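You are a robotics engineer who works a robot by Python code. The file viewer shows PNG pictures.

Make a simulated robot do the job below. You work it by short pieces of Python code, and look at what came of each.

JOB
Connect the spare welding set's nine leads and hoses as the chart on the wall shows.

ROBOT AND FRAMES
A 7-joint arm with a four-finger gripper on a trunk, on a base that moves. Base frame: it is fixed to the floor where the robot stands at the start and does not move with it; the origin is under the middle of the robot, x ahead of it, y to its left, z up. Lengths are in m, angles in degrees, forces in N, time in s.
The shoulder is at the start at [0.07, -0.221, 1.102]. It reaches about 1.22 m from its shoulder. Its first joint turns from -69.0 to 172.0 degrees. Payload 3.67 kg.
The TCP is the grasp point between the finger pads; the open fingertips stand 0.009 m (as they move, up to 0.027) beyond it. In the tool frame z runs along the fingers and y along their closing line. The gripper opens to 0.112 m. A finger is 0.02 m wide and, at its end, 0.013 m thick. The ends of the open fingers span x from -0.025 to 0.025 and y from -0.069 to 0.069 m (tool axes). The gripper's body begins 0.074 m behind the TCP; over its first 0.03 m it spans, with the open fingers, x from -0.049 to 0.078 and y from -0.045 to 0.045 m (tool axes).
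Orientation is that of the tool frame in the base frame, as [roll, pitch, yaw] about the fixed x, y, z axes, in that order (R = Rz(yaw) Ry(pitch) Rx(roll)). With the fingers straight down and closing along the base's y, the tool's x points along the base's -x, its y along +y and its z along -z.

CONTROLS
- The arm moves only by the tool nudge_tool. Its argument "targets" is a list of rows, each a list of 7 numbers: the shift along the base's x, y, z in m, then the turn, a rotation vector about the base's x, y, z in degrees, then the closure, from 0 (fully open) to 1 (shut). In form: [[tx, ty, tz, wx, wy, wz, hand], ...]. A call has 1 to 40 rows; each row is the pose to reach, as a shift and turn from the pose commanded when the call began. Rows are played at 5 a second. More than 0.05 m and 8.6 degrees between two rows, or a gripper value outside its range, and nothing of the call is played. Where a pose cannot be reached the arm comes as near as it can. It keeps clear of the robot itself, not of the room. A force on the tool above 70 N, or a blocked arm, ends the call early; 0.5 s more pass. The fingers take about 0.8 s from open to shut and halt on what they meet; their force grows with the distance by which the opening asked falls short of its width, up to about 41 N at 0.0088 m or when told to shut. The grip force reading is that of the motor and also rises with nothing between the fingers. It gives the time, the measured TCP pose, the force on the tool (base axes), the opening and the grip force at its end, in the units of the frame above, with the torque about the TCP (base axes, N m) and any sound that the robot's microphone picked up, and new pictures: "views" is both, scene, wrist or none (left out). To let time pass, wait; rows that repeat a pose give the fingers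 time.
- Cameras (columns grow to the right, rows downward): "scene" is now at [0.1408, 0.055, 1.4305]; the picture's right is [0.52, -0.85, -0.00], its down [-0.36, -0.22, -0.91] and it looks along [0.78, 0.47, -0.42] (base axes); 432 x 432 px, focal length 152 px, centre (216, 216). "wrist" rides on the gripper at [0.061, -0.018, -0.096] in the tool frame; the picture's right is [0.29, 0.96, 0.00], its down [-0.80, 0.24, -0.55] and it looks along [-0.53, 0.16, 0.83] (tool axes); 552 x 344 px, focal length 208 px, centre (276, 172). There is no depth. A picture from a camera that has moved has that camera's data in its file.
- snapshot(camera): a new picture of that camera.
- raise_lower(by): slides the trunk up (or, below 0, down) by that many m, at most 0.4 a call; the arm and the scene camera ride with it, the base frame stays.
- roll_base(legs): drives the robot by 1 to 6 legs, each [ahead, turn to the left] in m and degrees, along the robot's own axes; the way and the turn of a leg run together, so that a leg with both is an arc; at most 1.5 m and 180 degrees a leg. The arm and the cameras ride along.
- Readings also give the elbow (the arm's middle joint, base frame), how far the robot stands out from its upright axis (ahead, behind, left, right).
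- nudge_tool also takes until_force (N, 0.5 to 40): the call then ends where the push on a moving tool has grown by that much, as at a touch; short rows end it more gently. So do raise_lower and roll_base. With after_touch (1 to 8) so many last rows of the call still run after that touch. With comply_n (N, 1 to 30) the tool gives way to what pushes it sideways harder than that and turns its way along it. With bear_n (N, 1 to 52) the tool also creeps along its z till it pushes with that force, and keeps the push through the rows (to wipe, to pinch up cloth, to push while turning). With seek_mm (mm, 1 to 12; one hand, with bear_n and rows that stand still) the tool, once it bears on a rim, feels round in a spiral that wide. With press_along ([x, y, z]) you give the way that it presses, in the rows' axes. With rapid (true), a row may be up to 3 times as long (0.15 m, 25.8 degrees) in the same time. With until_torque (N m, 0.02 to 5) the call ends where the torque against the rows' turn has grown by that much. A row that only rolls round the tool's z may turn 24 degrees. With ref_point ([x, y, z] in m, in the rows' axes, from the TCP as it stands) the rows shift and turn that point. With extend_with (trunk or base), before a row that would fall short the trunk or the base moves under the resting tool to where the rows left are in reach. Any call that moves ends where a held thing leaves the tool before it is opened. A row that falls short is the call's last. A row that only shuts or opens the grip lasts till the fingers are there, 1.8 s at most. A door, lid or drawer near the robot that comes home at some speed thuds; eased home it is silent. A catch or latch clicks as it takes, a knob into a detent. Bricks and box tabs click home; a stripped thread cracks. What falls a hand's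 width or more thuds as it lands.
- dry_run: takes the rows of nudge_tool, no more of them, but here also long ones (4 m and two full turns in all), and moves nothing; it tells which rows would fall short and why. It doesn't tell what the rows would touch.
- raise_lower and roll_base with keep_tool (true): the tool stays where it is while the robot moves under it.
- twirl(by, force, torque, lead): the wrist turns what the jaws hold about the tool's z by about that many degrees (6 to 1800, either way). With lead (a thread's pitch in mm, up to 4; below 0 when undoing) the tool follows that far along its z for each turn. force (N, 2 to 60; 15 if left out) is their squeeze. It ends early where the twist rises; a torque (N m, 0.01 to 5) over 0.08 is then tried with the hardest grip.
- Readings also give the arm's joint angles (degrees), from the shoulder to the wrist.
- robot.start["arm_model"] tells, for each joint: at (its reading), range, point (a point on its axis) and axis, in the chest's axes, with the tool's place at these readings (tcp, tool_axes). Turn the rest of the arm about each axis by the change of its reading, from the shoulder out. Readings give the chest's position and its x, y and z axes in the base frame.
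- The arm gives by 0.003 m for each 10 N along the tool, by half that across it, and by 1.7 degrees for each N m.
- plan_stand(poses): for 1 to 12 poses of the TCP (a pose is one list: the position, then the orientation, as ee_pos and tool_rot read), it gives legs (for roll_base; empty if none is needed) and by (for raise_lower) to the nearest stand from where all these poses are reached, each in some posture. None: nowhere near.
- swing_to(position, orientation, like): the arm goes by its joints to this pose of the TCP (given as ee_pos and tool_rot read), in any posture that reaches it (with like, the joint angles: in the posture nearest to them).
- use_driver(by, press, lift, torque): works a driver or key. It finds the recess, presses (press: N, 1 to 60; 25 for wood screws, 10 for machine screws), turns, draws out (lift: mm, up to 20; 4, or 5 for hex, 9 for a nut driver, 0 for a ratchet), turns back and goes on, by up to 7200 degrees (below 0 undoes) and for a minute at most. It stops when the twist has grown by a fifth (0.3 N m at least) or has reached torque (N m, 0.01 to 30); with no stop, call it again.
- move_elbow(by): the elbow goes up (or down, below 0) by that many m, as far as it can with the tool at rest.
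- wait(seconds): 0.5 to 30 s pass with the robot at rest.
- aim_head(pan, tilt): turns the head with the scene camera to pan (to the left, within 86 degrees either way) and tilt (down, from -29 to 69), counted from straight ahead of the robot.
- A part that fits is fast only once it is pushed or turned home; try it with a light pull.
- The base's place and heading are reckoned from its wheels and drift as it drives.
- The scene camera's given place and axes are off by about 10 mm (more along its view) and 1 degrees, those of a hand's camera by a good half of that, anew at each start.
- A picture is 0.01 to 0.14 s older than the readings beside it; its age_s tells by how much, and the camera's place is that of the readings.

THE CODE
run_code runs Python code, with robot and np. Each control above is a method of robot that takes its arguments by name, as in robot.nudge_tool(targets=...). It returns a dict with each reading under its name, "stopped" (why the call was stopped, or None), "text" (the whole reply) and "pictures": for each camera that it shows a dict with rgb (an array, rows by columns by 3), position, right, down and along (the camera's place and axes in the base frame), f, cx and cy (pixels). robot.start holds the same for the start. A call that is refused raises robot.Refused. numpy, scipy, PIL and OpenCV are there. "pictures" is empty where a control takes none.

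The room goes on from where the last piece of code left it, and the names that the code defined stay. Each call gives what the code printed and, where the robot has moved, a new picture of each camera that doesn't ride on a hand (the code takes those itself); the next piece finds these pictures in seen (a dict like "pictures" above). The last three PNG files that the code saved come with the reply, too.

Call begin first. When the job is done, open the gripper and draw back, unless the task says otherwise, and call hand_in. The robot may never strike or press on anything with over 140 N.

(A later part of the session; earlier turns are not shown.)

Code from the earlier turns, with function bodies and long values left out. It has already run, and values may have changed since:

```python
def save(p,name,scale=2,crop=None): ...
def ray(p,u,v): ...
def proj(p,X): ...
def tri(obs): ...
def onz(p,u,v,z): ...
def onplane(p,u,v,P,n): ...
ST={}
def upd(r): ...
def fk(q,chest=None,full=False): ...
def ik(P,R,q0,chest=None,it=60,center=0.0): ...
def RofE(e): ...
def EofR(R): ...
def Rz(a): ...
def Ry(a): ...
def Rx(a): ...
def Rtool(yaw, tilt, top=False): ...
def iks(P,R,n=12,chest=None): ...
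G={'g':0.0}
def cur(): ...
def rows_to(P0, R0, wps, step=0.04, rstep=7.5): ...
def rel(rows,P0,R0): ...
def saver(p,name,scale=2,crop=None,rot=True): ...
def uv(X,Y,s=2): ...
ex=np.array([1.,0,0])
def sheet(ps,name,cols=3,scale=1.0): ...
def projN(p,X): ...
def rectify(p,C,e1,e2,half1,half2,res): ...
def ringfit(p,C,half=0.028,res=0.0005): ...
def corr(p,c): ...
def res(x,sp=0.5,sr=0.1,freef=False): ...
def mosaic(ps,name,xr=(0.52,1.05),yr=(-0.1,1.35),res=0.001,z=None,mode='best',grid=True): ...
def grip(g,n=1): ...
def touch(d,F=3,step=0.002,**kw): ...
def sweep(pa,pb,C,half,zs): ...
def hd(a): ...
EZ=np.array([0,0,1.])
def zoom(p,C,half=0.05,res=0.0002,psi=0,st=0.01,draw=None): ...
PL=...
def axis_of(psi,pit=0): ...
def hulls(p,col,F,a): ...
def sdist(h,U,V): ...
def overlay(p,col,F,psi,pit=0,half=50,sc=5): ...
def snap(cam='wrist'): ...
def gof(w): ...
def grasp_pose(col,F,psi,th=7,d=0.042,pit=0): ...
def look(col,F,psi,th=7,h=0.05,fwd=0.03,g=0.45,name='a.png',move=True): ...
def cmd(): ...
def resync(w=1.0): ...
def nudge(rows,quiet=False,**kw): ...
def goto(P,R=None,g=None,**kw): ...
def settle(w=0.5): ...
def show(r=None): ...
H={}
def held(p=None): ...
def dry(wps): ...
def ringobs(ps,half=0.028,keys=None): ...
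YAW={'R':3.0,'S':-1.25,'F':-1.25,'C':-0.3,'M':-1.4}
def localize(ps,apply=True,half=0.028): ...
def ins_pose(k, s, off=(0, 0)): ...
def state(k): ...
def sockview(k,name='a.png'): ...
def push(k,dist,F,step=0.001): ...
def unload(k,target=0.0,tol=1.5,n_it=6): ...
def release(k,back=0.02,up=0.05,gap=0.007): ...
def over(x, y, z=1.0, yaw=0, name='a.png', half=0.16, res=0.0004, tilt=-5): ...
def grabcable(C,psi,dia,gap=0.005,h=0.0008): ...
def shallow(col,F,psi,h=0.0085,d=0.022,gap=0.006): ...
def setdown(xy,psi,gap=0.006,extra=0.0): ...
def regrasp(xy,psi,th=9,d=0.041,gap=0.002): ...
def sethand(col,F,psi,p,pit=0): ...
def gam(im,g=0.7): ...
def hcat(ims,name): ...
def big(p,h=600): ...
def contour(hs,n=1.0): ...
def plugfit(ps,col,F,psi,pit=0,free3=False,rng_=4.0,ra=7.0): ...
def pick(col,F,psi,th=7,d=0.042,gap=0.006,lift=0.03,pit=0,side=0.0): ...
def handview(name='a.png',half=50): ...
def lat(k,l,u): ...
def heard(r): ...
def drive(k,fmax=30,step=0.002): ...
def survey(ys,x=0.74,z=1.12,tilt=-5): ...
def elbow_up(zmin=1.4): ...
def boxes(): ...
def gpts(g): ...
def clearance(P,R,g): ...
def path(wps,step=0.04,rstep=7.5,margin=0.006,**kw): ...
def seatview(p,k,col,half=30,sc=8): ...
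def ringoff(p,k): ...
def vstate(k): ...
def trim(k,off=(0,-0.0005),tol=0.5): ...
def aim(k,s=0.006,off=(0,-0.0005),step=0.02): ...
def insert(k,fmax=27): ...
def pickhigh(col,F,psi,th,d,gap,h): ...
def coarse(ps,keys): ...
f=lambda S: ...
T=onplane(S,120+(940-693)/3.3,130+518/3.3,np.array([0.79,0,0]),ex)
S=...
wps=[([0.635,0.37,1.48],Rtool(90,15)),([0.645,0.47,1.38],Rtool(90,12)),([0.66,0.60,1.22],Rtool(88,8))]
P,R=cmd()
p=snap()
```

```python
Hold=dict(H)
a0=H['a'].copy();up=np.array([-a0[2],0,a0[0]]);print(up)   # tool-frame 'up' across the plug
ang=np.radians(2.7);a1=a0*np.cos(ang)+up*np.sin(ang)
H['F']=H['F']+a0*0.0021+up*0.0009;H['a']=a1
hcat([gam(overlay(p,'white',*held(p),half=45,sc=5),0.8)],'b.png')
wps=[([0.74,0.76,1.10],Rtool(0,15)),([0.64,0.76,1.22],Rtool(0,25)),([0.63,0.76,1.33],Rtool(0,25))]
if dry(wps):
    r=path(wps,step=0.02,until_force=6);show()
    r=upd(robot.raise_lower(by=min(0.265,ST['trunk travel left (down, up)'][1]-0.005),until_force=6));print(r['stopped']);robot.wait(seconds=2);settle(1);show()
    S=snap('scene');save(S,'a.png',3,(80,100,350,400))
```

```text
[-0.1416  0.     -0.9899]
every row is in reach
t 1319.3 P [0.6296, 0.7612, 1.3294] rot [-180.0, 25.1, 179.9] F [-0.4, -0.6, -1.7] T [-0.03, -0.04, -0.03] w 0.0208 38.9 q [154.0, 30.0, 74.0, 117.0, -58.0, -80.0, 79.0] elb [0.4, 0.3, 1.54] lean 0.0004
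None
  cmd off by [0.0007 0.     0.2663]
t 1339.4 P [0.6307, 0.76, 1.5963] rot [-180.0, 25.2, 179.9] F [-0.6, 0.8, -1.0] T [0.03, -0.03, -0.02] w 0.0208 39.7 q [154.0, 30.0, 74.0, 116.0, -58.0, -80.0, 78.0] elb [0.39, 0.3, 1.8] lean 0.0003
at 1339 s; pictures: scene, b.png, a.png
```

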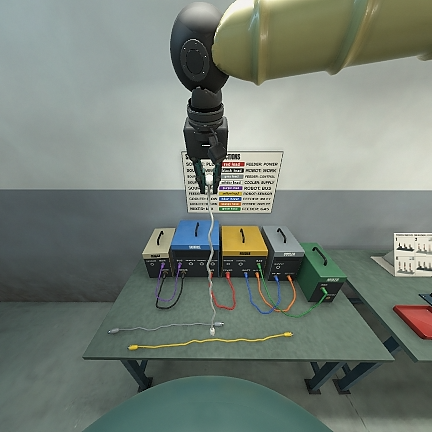

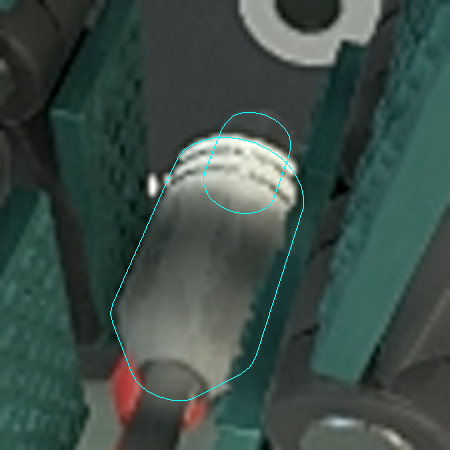

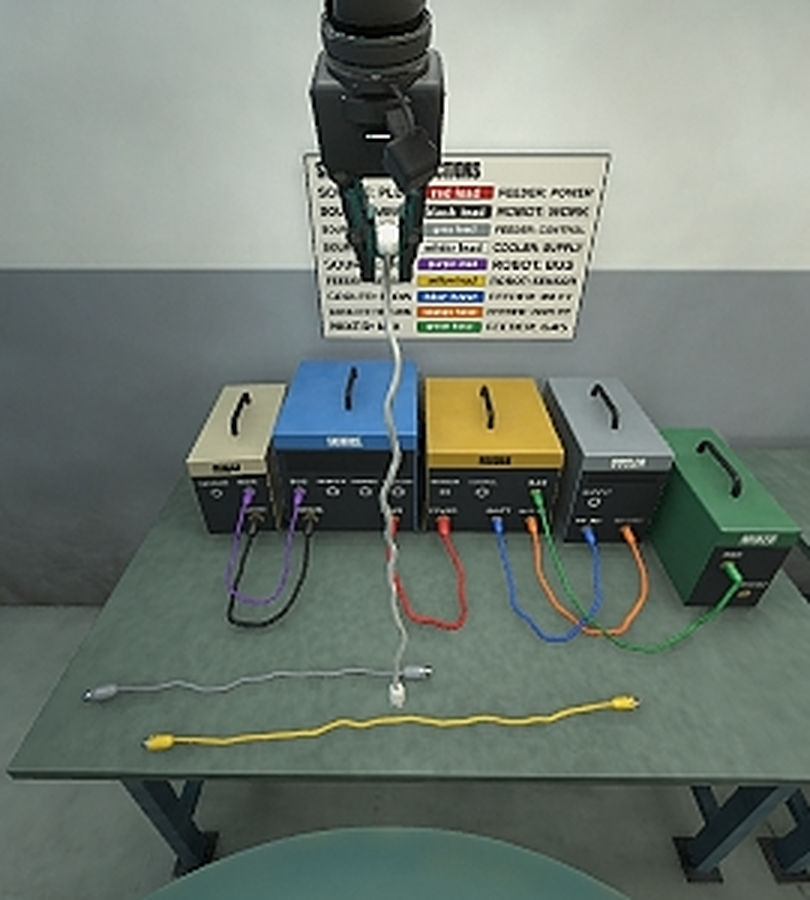

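```python
wps=[([0.70,0.79,1.60],Rtool(-45,20)),([0.755,0.81,1.60],Rtool(-90,15))]
if dry(wps):
    path(wps,step=0.008,rstep=2.5);robot.wait(seconds=6);settle()
    r=upd(robot.raise_lower(by=-0.085));settle(1)
    wps=[([0.755,0.76,1.47],Rtool(-90,12)),([0.755,0.66,1.37],Rtool(-90,10)),([0.755,0.55,1.23],Rtool(-88,6))]
    if dry(wps):
        path(wps,step=0.012);r=upd(robot.raise_lower(by=-0.17,keep_tool=True));settle(1);show();Sa=snap('scene')
        k='C_SUPPLY'
        path([([0.755,0.44,1.10],Rtool(-80,6)),([0.765,0.365,1.03],Rtool(-50,6)),([0.81,0.35,1.0],Rtool(-8,6))],step=0.015,rstep=4)
        goto(*ins_pose(k,0.025),step=0.02);aim(k);sockview(k);show()
```

```text
every row is in reach
  cmd off by [-0.0017  0.0005 -0.0846]
every row is in reach
t 1368.0 P [0.7555, 0.548, 1.2292] rot [-179.6, 5.9, 91.8] F [0.1, 0.6, -0.4] T [-0.02, -0.03, -0.02] w 0.0208 38.7 q [156.0, 32.0, 39.0, 107.0, -45.0, -81.0, 132.0] elb [0.39, 0.27, 1.53] lean 0.0004
seen: depth/left/up [-5.1  0.8 -0.5] ring off l,n [-1.  -1.5] q 58
seen: depth/left/up [-5.1  0.8 -0.5] ring off l,n [-1.  -1.6] q 59
seen: depth/left/up [-4.6  0.2 -0.4] ring off l,n [ 0.2 -1. ] q 58
t 1380.1 P [0.8534, 0.3495, 0.9825] rot [-179.8, 5.6, -179.4] F [-1.0, -1.3, -0.8] T [-0.01, -0.01, -0.03] w 0.0207 39.1 q [136.0, 53.0, 36.0, 104.0, -71.0, -66.0, 34.0] elb [0.43, 0.12, 1.35] lean 0.0007
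at 1380 s; pictures: scene, a.png
```

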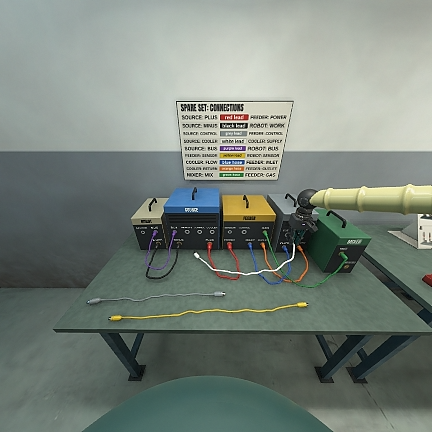

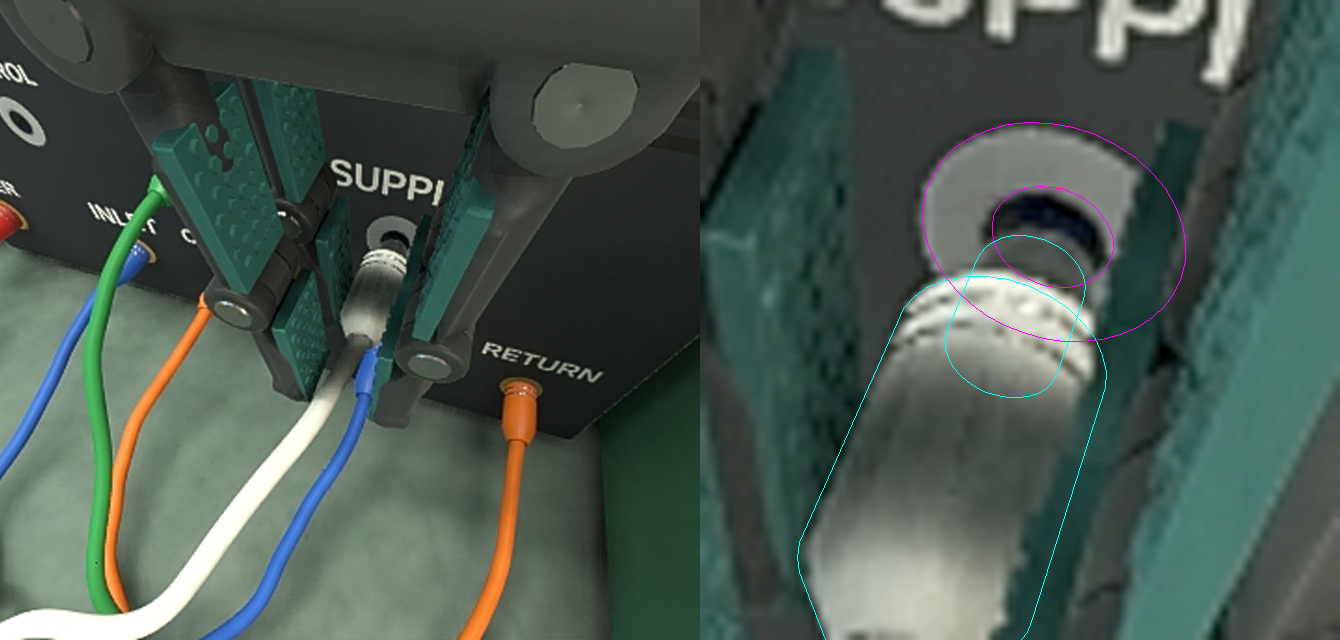

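```python
lat(k,0.0002,-0.0004)
ok=insert(k);print(ok);sockview(k,'b.png')
if ok:
    release(k,gap=0.006);path([([0.80,0.38,1.09],Rtool(0,5)),([0.80,0.75,1.05],Rtool(20,0))]);p=over(0.82,0.83,z=1.03,yaw=0,half=0.13,res=0.0003);saver(p,'c.png',1.6);show()
```

```text
tip depth/left/up mm [ 4.   1.5 -2.4] of 12.0 F [-2.8  2.6 -2.7] T [0.01, 0.16, 0.05] w 0.0207
  6.9:3(-0,-2)   8.1:7(3,-4)   9.2:9(0,-2)   9.0:13(-1,-1)   14.3:12(-1,-4) heard: snap   14.8:8(1,-9) 
tip depth/left/up mm [16.1  4.2 -1.6] of 12.0 F [-31.8   9.9   1. ] T [1.68, -4.45, -0.38] w 0.0208
tip depth/left/up mm [15.   4.5 -2.3] of 12.0 F [ 3.7  9.5 -5. ] T [0.18, 0.02, 0.38] w 0.0208
tip depth/left/up mm [14.9  4.5 -2.2] of 12.0 F [-0.7  9.6 -0.6] T [0.2, -0.09, 0.35] w 0.0208
True
t 1405.5 P [0.8484, 0.8322, 1.0309] rot [-180.0, -4.8, -179.9] F [-0.3, 0.0, -0.4] T [0.01, 0.0, 0.05] w 0.1118 0.0 q [126.0, 10.0, 54.0, 90.0, -46.0, -69.0, 57.0] elb [0.61, 0.46, 1.42] lean 0.0002
at 1406 s; pictures: scene, b.png, a.png, c.png
```

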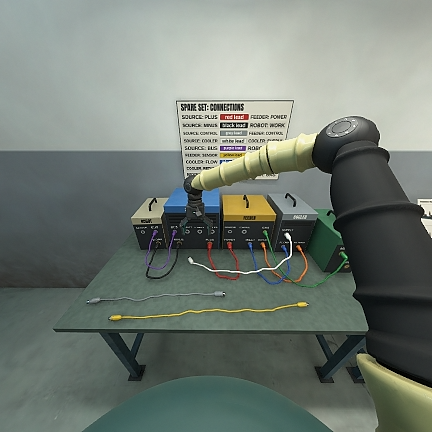

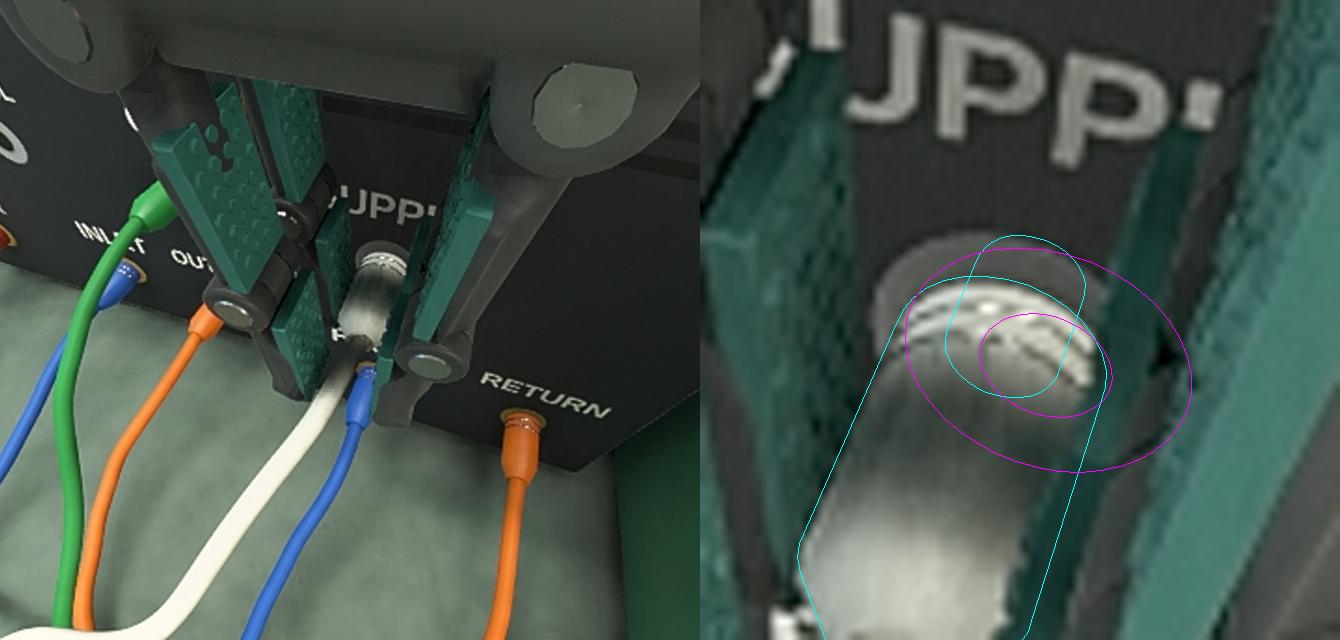

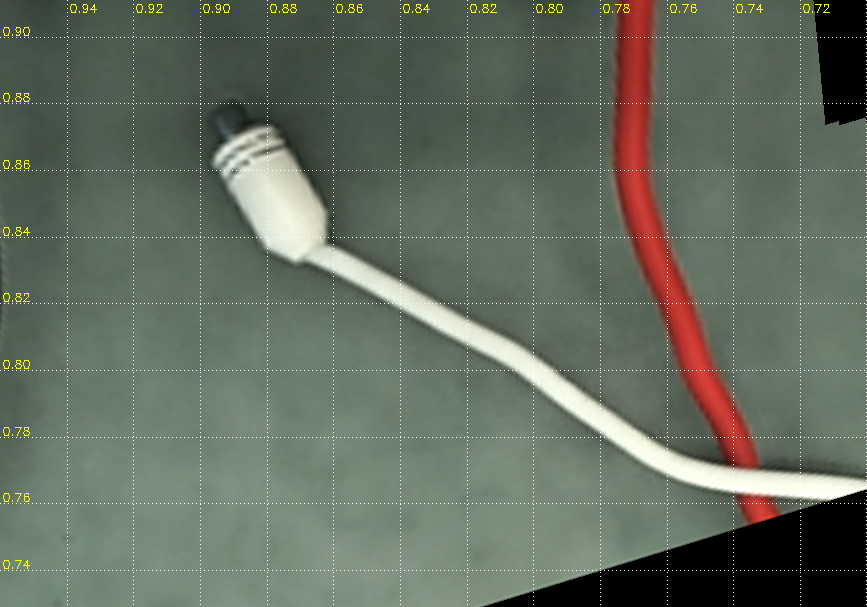

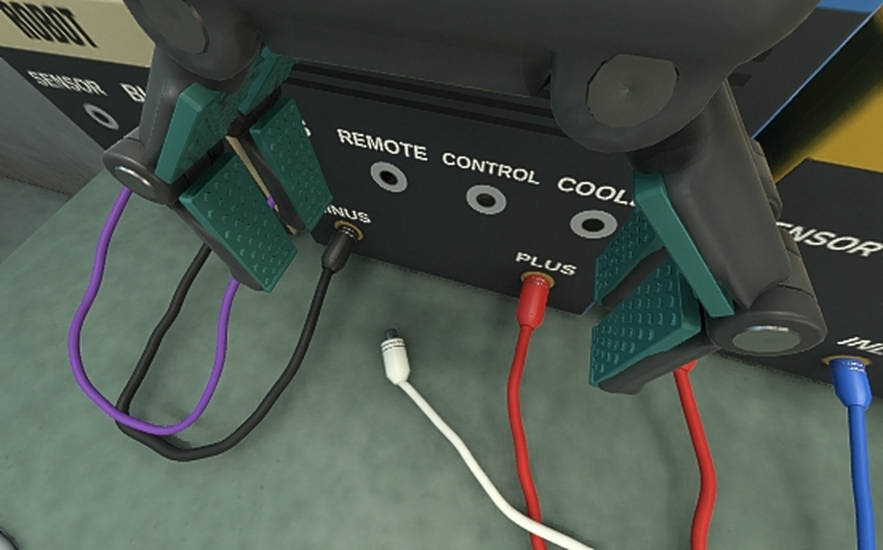

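```python
def insert(k,fmax=27):
    lp=PL[H['col']][5];s=push(k,0.006+lp/2e3,5)
    ok=False
    if s[0]-G['dx']<4.0:
        ok=drive(k,8,0.0015);s=state(k)
        if s[0]-G['dx']<4.0 and not ok: print('ON THE RIM');unload(k);return False
    ok=ok or drive(k,fmax)
    if ok:
        n=hd(YAW[k[0]])
        for i in range(3):
            if -np.array(ST['force'])@n>13 or ST['torque'][1]<-0.2:break
            nudge([list(map(float,np.r_[n*0.001,0,0,0,G['g']]))]*2)
        state(k);unload(k,5.0,n_it=7)
    unload(k)
    return ok
localize([p],False)
Fk,pk=look('white',(0.868,0.887),25,th=8,h=0.06,fwd=0.0,g=0.5,name='b.png')
if G['fit'][1]>0.5 and pick('white',Fk,pk,th=9,d=0.042,lift=0.03,gap=0.011,side=-0.006): handview()
```

```text
obs [(0, 'S_REMOTE'), (0, 'S_CONTROL'), (0, 'S_COOLER')]
shift mm,deg [-0.57 -0.47 -0.07 -0.07] +- [0.56 0.51 0.38 0.18] rms 0.008725988473978203
fit (array([ 0.2, -1.6,  6.7]), np.float64(0.7))
white [0.8678 0.8876 0.831 ] 31.7
down: stopped False dz mm -0.2 F [-0.8, 0.0, 1.2]
in hand [-0.0371  0.      0.0262] [-0.988   0.      0.1542]
t 1418.5 P [0.8334, 0.8663, 0.8785] rot [-180.0, 8.8, -148.2] F [0.2, 0.9, -0.3] T [0.02, -0.02, 0.01] w 0.0207 37.8 q [119.0, 8.0, 50.0, 100.0, -69.0, -47.0, 44.0] elb [0.65, 0.48, 1.36] lean 0.0002
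at 1419 s; pictures: scene, b.png, a.png
```

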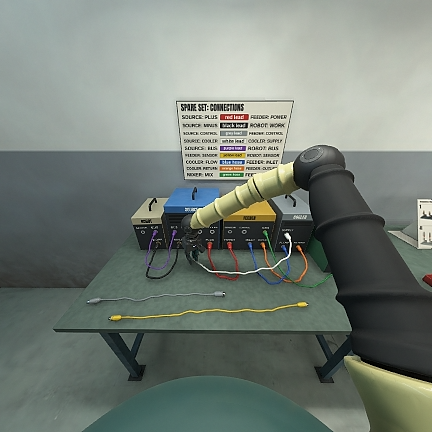

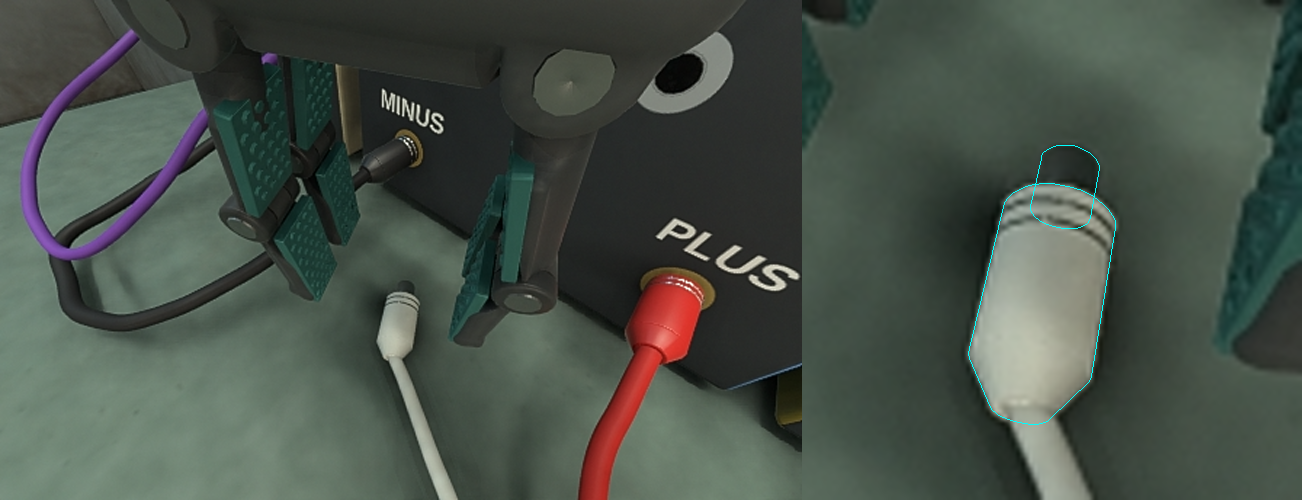

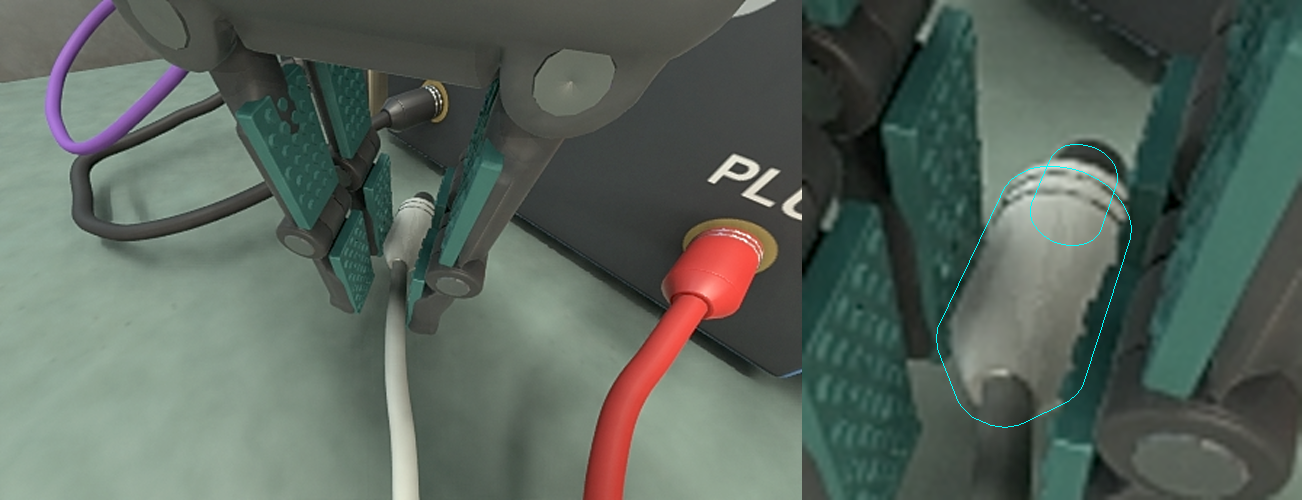

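```python
H['F']=H['F']+H['a']*0.001+np.array([0,0,-0.0004])
k='S_COOLER'
path([([0.825,0.85,0.97],Rtool(25,9)),([0.845,0.78,0.99],Rtool(3,9))],step=0.02)
goto(*ins_pose(k,0.025),step=0.02);aim(k);sockview(k,'a.png')
ok=insert(k);print(ok);sockview(k,'b.png')
if ok:
    release(k,gap=0.006);path([([0.80,0.77,1.09],Rtool(0,5)),([0.68,0.78,1.02],Rtool(-60,0))]);p=over(0.66,0.76,z=0.99,yaw=-90,half=0.12,res=0.0004,name='c.png');show()
```

```text
seen: depth/left/up [-6.2 -0.4 -0.4] ring off l,n [ 0.1 -0.2] q 61
  !! stopped in row 12: the force on the tool changed by as much as was asked; the commanded pose now lies on the row's line, as far along as the tool got
tip depth/left/up mm [5.  1.4 0.4] of 12.0 F [-1.1  1.1  0.4] T [0.0, -0.04, 0.04] w 0.0207
  5.4:2(2,-1)   7.5:6(3,1)   6.9:8(3,3)   7.6:12(0,1)   9.9:10(-1,3) heard: snap   13.7:11(-2,1) 
tip depth/left/up mm [13.7  1.2 -0.2] of 12.0 F [-13.9  -1.4   1.3] T [-0.02, 0.14, -0.05] w 0.0207
tip depth/left/up mm [13.6  1.2 -0.2] of 12.0 F [ 5.5  1.1 -1.1] T [0.02, -0.1, 0.04] w 0.0207
tip depth/left/up mm [13.6  1.1 -0.2] of 12.0 F [-0.1 -0.7 -1.2] T [0.01, 0.06, -0.02] w 0.0207
True
t 1442.1 P [0.6589, 0.7293, 0.9898] rot [-179.9, -5.1, 89.8] F [-0.5, -0.4, 0.3] T [0.0, -0.01, -0.02] w 0.112 0.0 q [151.0, 10.0, 32.0, 127.0, -32.0, -34.0, 141.0] elb [0.46, 0.46, 1.57] lean 0.0002
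at 1442 s; pictures: scene, a.png, b.png, c.png
```

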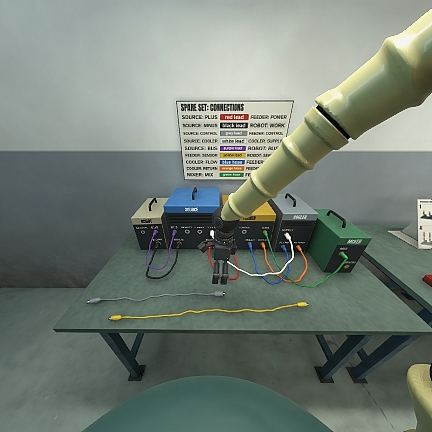

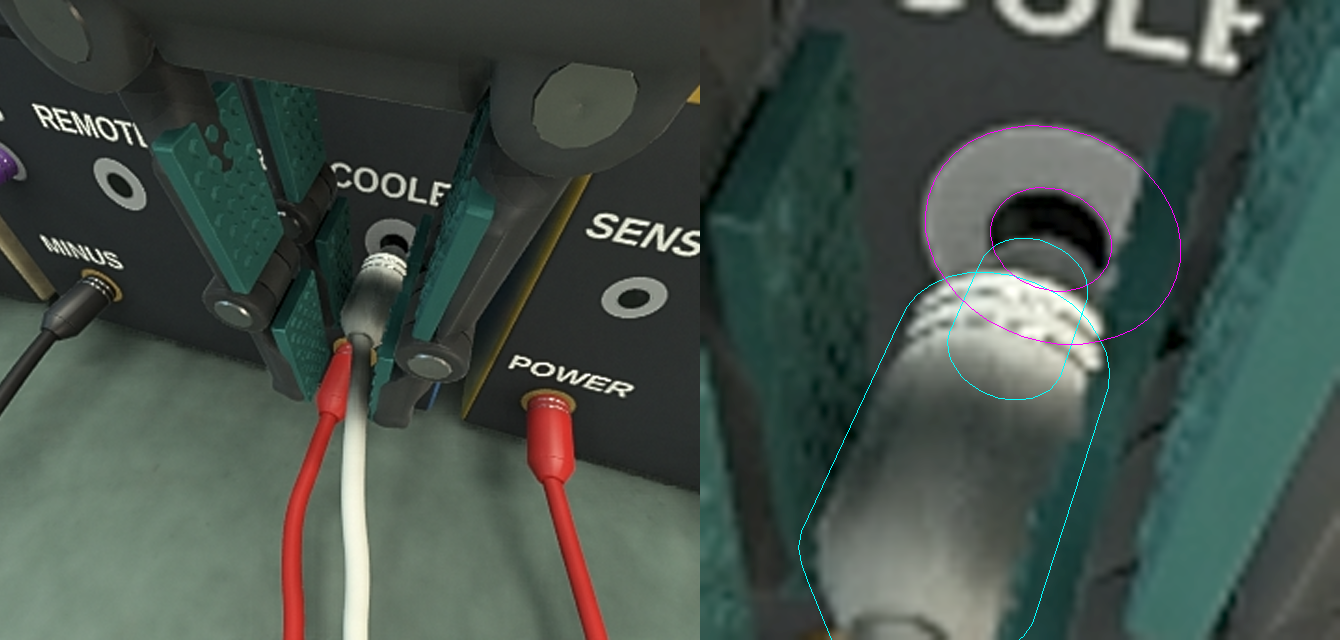

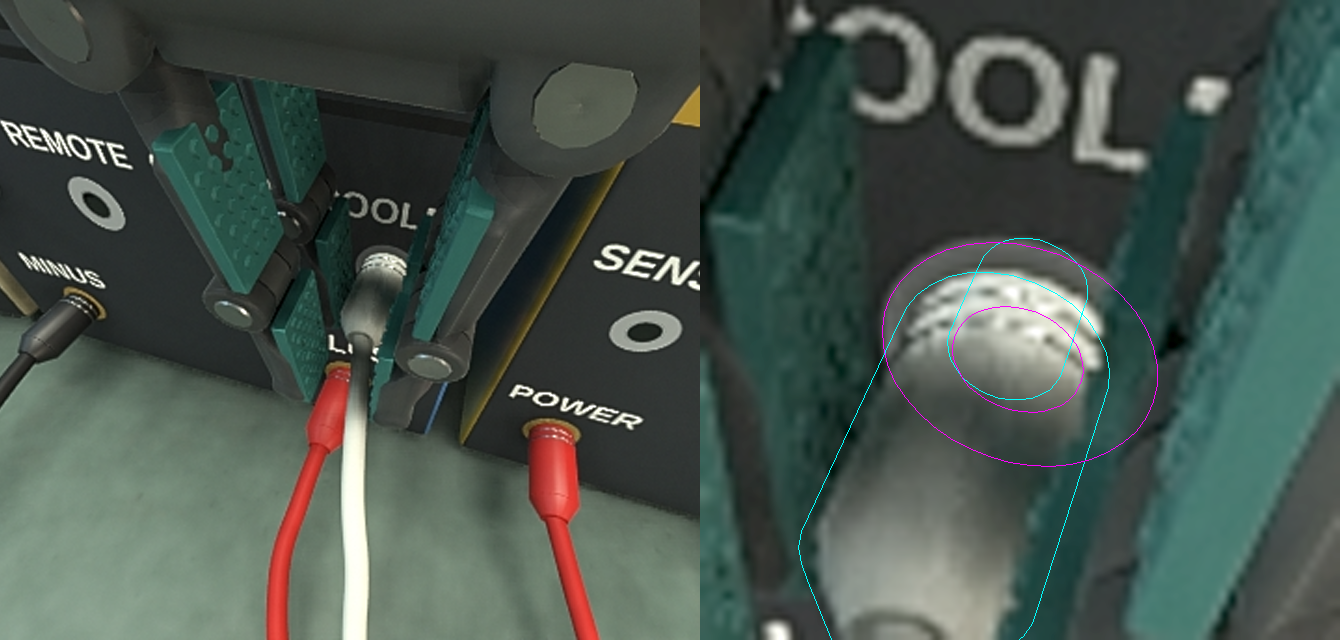

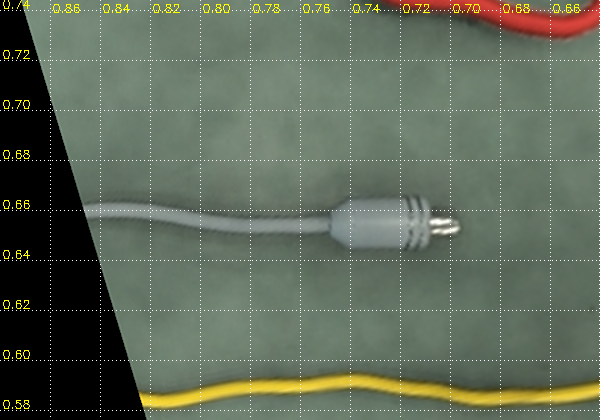

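```python
PL['grey']=PL['white']=(10.5,30,38,5,5.8,13)
Fk,pk=look('grey',(0.655,0.709),-90,th=9,name='b.png')
if G['fit'][1]>0.45 and pick('grey',Fk,pk,th=9,d=0.042,lift=0.03):
    handview('c.png')
    wps=[([0.655,0.80,1.0],Rtool(-88,9)),([0.655,0.85,1.2],Rtool(-85,15)),([0.655,0.84,1.40],Rtool(-85,20))]
    if dry(wps+[([0.77,0.81,1.40],Rtool(-85,20))]):
        path(wps,step=0.015);goto([0.77,0.81,1.40],step=0.006);robot.wait(seconds=6);settle();show()
        S=snap('scene');save(S,'a.png',3,(80,100,350,340))
```

```text
fit (array([-1.5,  0.9,  3.1]), np.float64(0.46))
grey [0.6569 0.7105 0.831 ] -86.9
down: stopped True dz mm -1.0 F [-0.5, -0.4, 0.8]
in hand [-0.0387  0.      0.0261] [-0.9881  0.      0.154 ]
t 1453.8 P [0.6549, 0.7535, 0.881] rot [-179.9, 8.9, 92.8] F [0.5, 0.2, -1.4] T [0.0, -0.02, -0.02] w 0.0211 37.2 q [145.0, -10.0, 28.0, 124.0, -34.0, -29.0, 147.0] elb [0.5, 0.64, 1.53] lean 0.0001
every row is in reach
t 1473.6 P [0.7693, 0.811, 1.4] rot [179.9, 19.9, 95.0] F [0.0, -0.6, -0.7] T [-0.04, -0.02, -0.01] w 0.0211 37.0 q [156.0, 0.0, 48.0, 77.0, -33.0, -100.0, 130.0] elb [0.42, 0.55, 1.6] lean 0.0001
at 1474 s; pictures: scene, b.png, c.png, a.png
```

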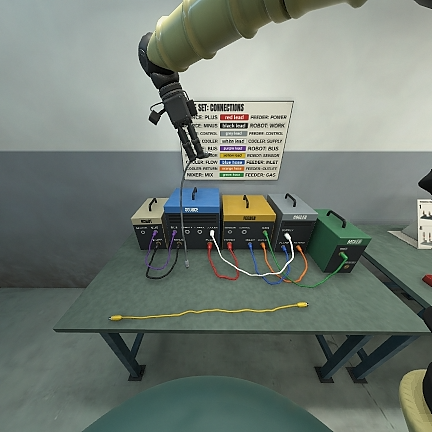

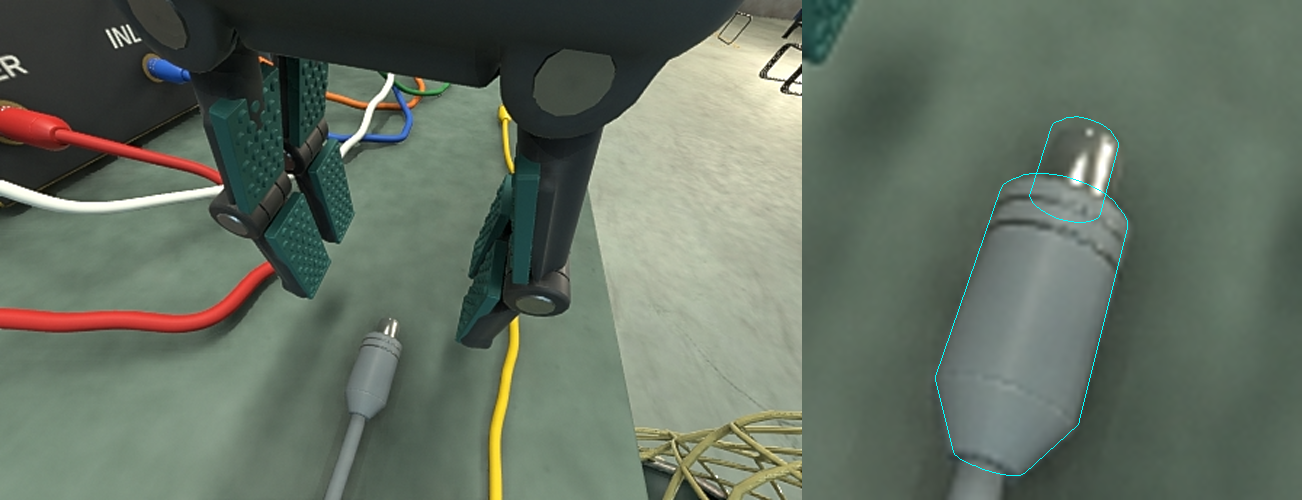

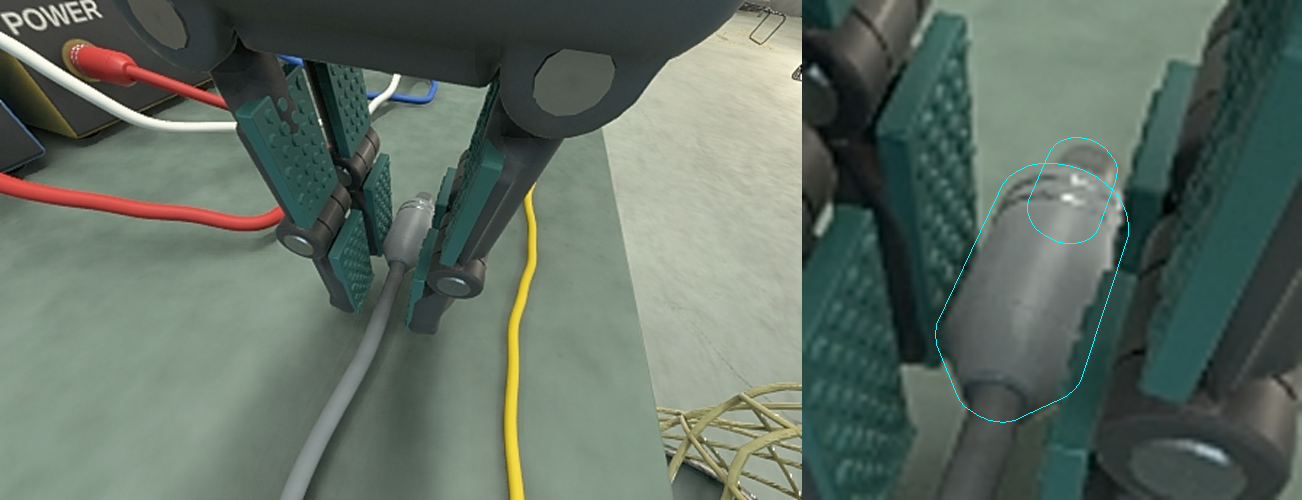

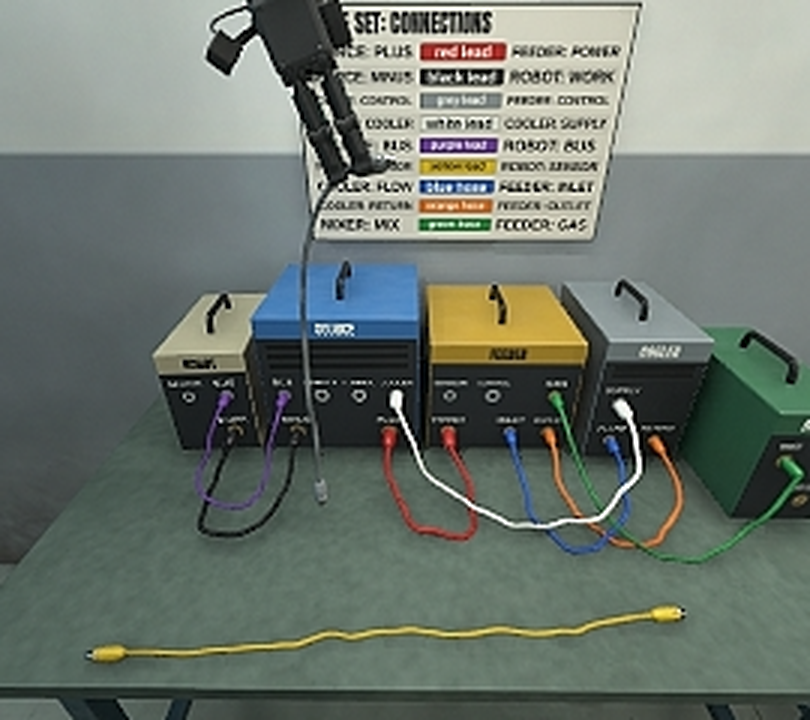

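```python
print(onplane(S,80+321/3,100+505/3,np.array([0.765,0,0]),ex))
k='F_CONTROL'
path([([0.765,0.80,1.34],Rtool(-85,18)),([0.76,0.72,1.24],Rtool(-88,12)),([0.76,0.60,1.10],Rtool(-85,9)),([0.775,0.55,1.03],Rtool(-55,9)),([0.83,0.57,1.0],Rtool(-10,9))],step=0.012,rstep=4)
goto(*ins_pose(k,0.025),step=0.02);aim(k);sockview(k);show()
```

```text
[0.765  0.8803 0.8822]
seen: depth/left/up [-6.7 -0.8 -0.3] ring off l,n [0.4 0.5] q 63
seen: depth/left/up [-6.6 -0.7 -0.3] ring off l,n [0.4 0.4] q 62
seen: depth/left/up [-5.8  0.2 -0.7] ring off l,n [-0.7 -0.7] q 66
t 1491.8 P [0.88, 0.5804, 0.98] rot [179.9, 9.0, 179.3] F [-0.1, 0.1, -0.7] T [0.02, -0.04, 0.0] w 0.0211 37.0 q [130.0, 32.0, 42.0, 105.0, -68.0, -57.0, 55.0] elb [0.54, 0.27, 1.41] lean 0.0004
at 1492 s; pictures: scene, a.png
```

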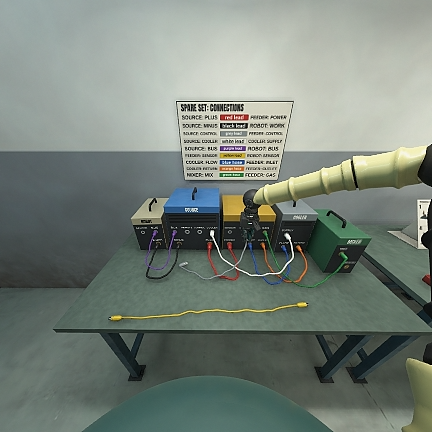

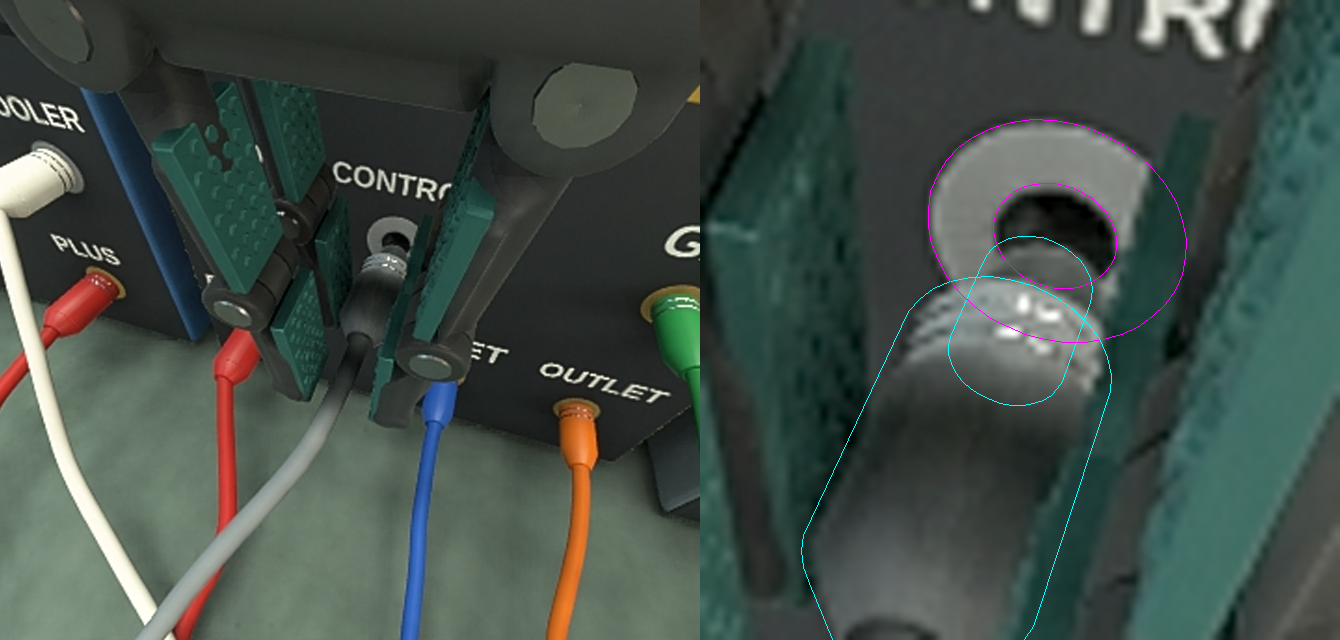

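```python
lat(k,0,0.0002)
ok=insert(k);print(ok);sockview(k,'b.png')
if ok:
    release(k,gap=0.006);path([([0.80,0.60,1.08],Rtool(0,5)),([0.79,0.8,1.05],Rtool(0,0))]);p=over(0.79,0.88,z=1.03,yaw=0,half=0.13,res=0.0003);show()
```

```text
tip depth/left/up mm [ 4.8  1.5 -0.2] of 13.0 F [-2.8  1.7 -1.8] T [0.04, 0.14, 0.07] w 0.0211
  6.6:3(1,-2)   7.8:6(1,-2)   8.9:8(-1,-1)   10.4:13(3,-1)   12.7:9(0,-0) heard: snap   14.1:11(1,-2) 
tip depth/left/up mm [14.1  1.3 -0.6] of 13.0 F [-17.3   0.7  -1.7] T [0.04, 0.28, -0.01] w 0.0211
tip depth/left/up mm [14.1  1.3 -0.5] of 13.0 F [ 5.2  1.3 -1.8] T [0.07, 0.01, 0.04] w 0.0211
tip depth/left/up mm [14.1  1.3 -0.5] of 13.0 F [ 0.5  1.8 -2.7] T [0.06, 0.07, 0.1] w 0.0211
True
t 1508.3 P [0.8197, 0.8805, 1.0312] rot [-179.8, -4.8, 179.8] F [0.1, -0.4, 0.4] T [-0.01, -0.05, -0.01] w 0.1114 0.1 q [126.0, 7.0, 57.0, 91.0, -47.0, -69.0, 63.0] elb [0.62, 0.49, 1.42] lean 0.0001
at 1508 s; pictures: scene, b.png, a.png
```

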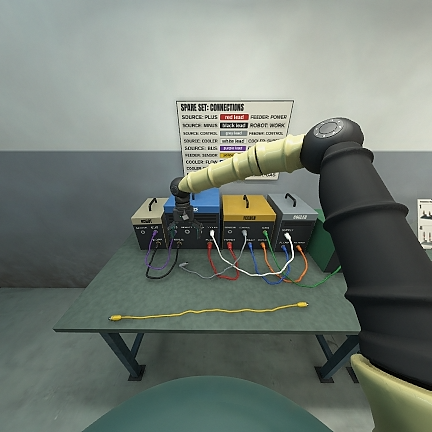

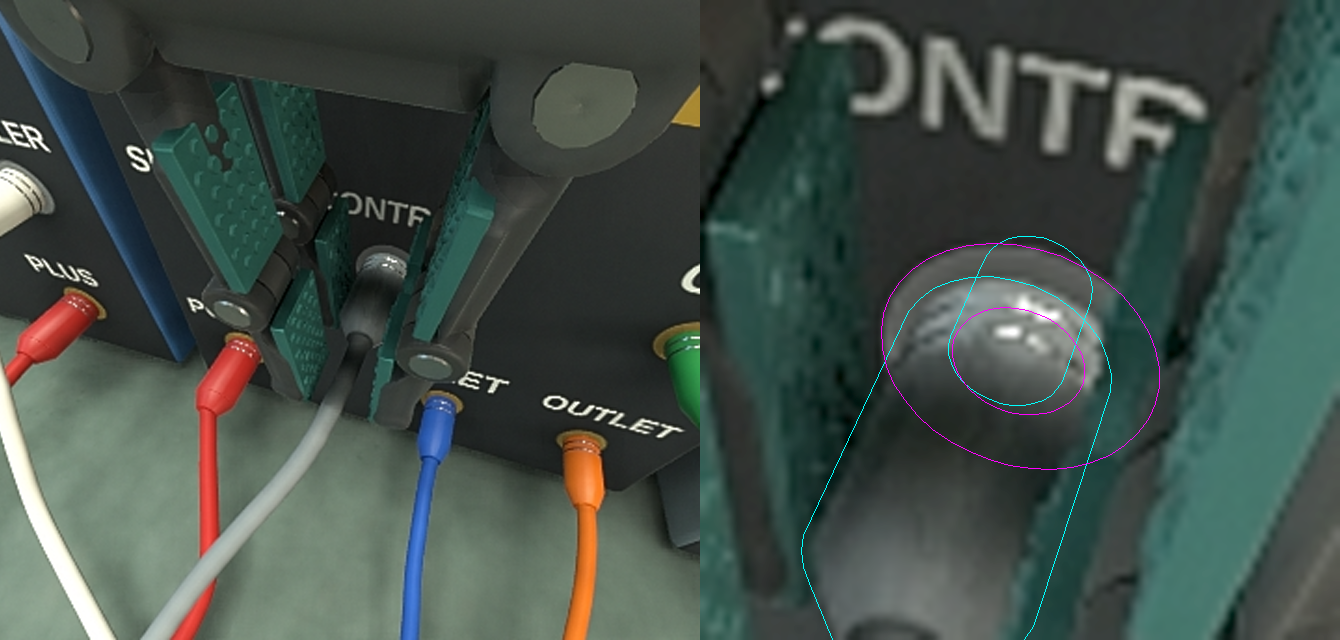

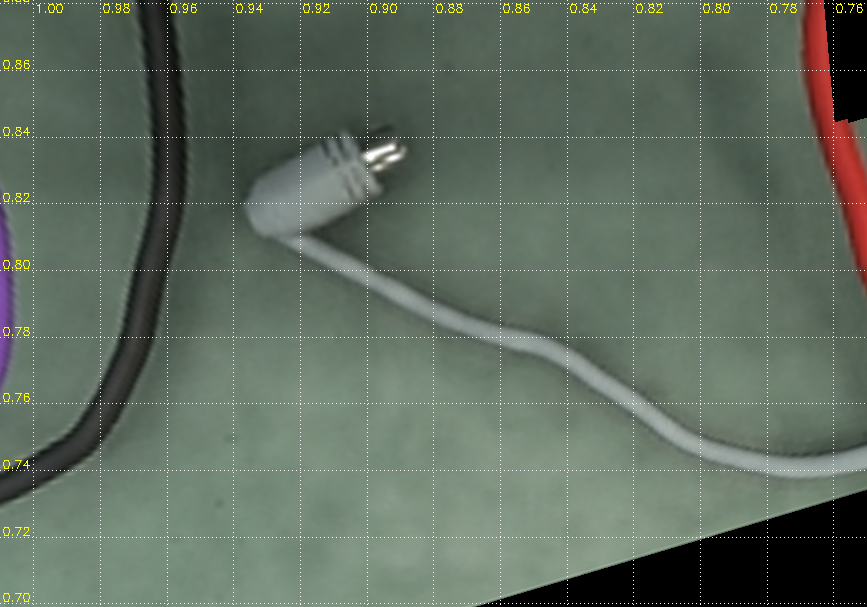

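```python
o=plugfit([p],'grey',(0.833,0.902),-62);print(o)
goto([0.825,0.895,0.98],Rtool(-60,0),0.7)
if shallow('grey',o[0],o[1],h=0.0058,d=0.002,gap=0.004):
    P,R=cmd();goto(P+EZ*0.02,step=0.01)
    path([([0.84,0.875,0.875],Rtool(-15,0)),([0.845,0.875,0.875],Rtool(35,0))],step=0.01,rstep=5)
    setdown((0.85,0.882),35,gap=0.006)
    goto([0.82,0.86,1.0],Rtool(10,0));p=over(0.80,0.86,z=1.02,yaw=0,half=0.13,res=0.0003);show()
```

```text
fit (array([ 0.8, -1.6,  1.9]), np.float64(0.57))
(array([0.8325, 0.9009, 0.831 ]), np.float64(-60.07663403420782), np.float64(0.0))
down dz 1.4 True [-0.2, 0.2, 0.6]
w 0.0211 16.4
dz 1.1
t 1532.2 P [0.8311, 0.8605, 1.0207] rot [179.9, -4.8, 180.0] F [-0.7, 0.0, -0.2] T [0.01, -0.02, -0.01] w 0.1119 0.1 q [127.0, 8.0, 53.0, 91.0, -45.0, -67.0, 60.0] elb [0.61, 0.49, 1.43] lean 0.0003
at 1532 s; pictures: scene, a.png
```

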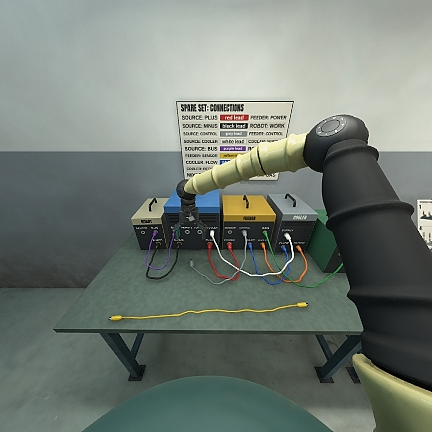

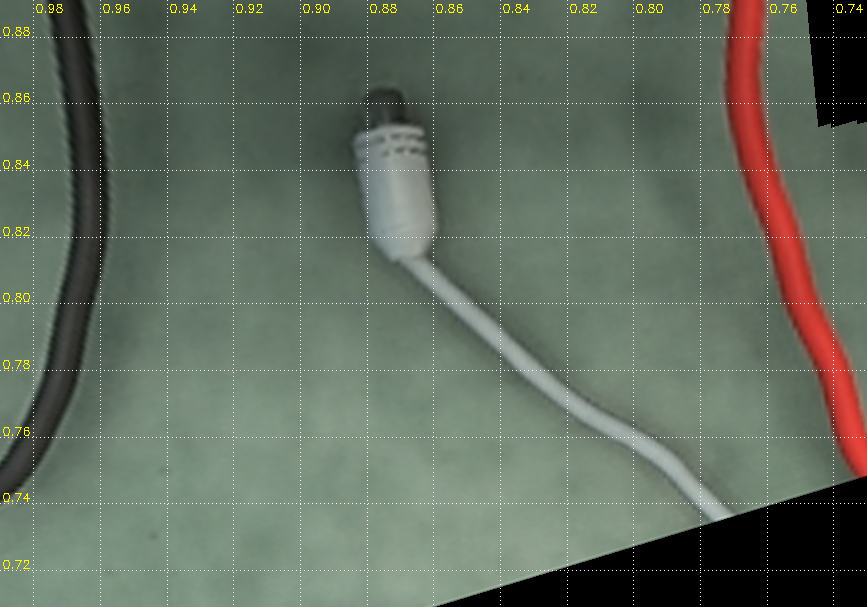

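```python
Fk,pk=look('grey',(0.852,0.874),7,th=9,h=0.06,fwd=0.01,g=0.5,name='b.png')
if G['fit'][1]>0.4 and pick('grey',Fk,pk,th=9,d=0.042,lift=0.03,gap=0.012,side=-0.006):
    handview('c.png')
    k='S_CONTROL'
    path([([0.81,0.86,0.97],Rtool(5,9)),([0.845,0.835,0.99],Rtool(0,9))],step=0.02)
    goto(*ins_pose(k,0.025),step=0.02);aim(k);sockview(k,'a.png')
```

```text
fit (array([-1.6, -1.3,  1.6]), np.float64(0.59))
grey [0.8505 0.873  0.831 ] 8.6
down: stopped True dz mm -0.9 F [-0.2, -0.3, 0.2]
in hand [-0.0368  0.      0.026 ] [-0.9876  0.      0.1569]
t 1544.5 P [0.8101, 0.8673, 0.8806] rot [179.9, 9.0, -171.2] F [-0.3, -0.5, 0.9] T [0.0, 0.0, 0.03] w 0.0206 37.3 q [126.0, 2.0, 44.0, 103.0, -65.0, -43.0, 69.0] elb [0.62, 0.53, 1.42] lean 0.0001
seen: depth/left/up [-6.2 -0.8 -0.7] ring off l,n [-0.3  0.2] q 61
seen: depth/left/up [-6.2  0.1 -0.9] ring off l,n [-0.1  0.9] q 60
at 1551 s; pictures: scene, b.png, c.png, a.png
```

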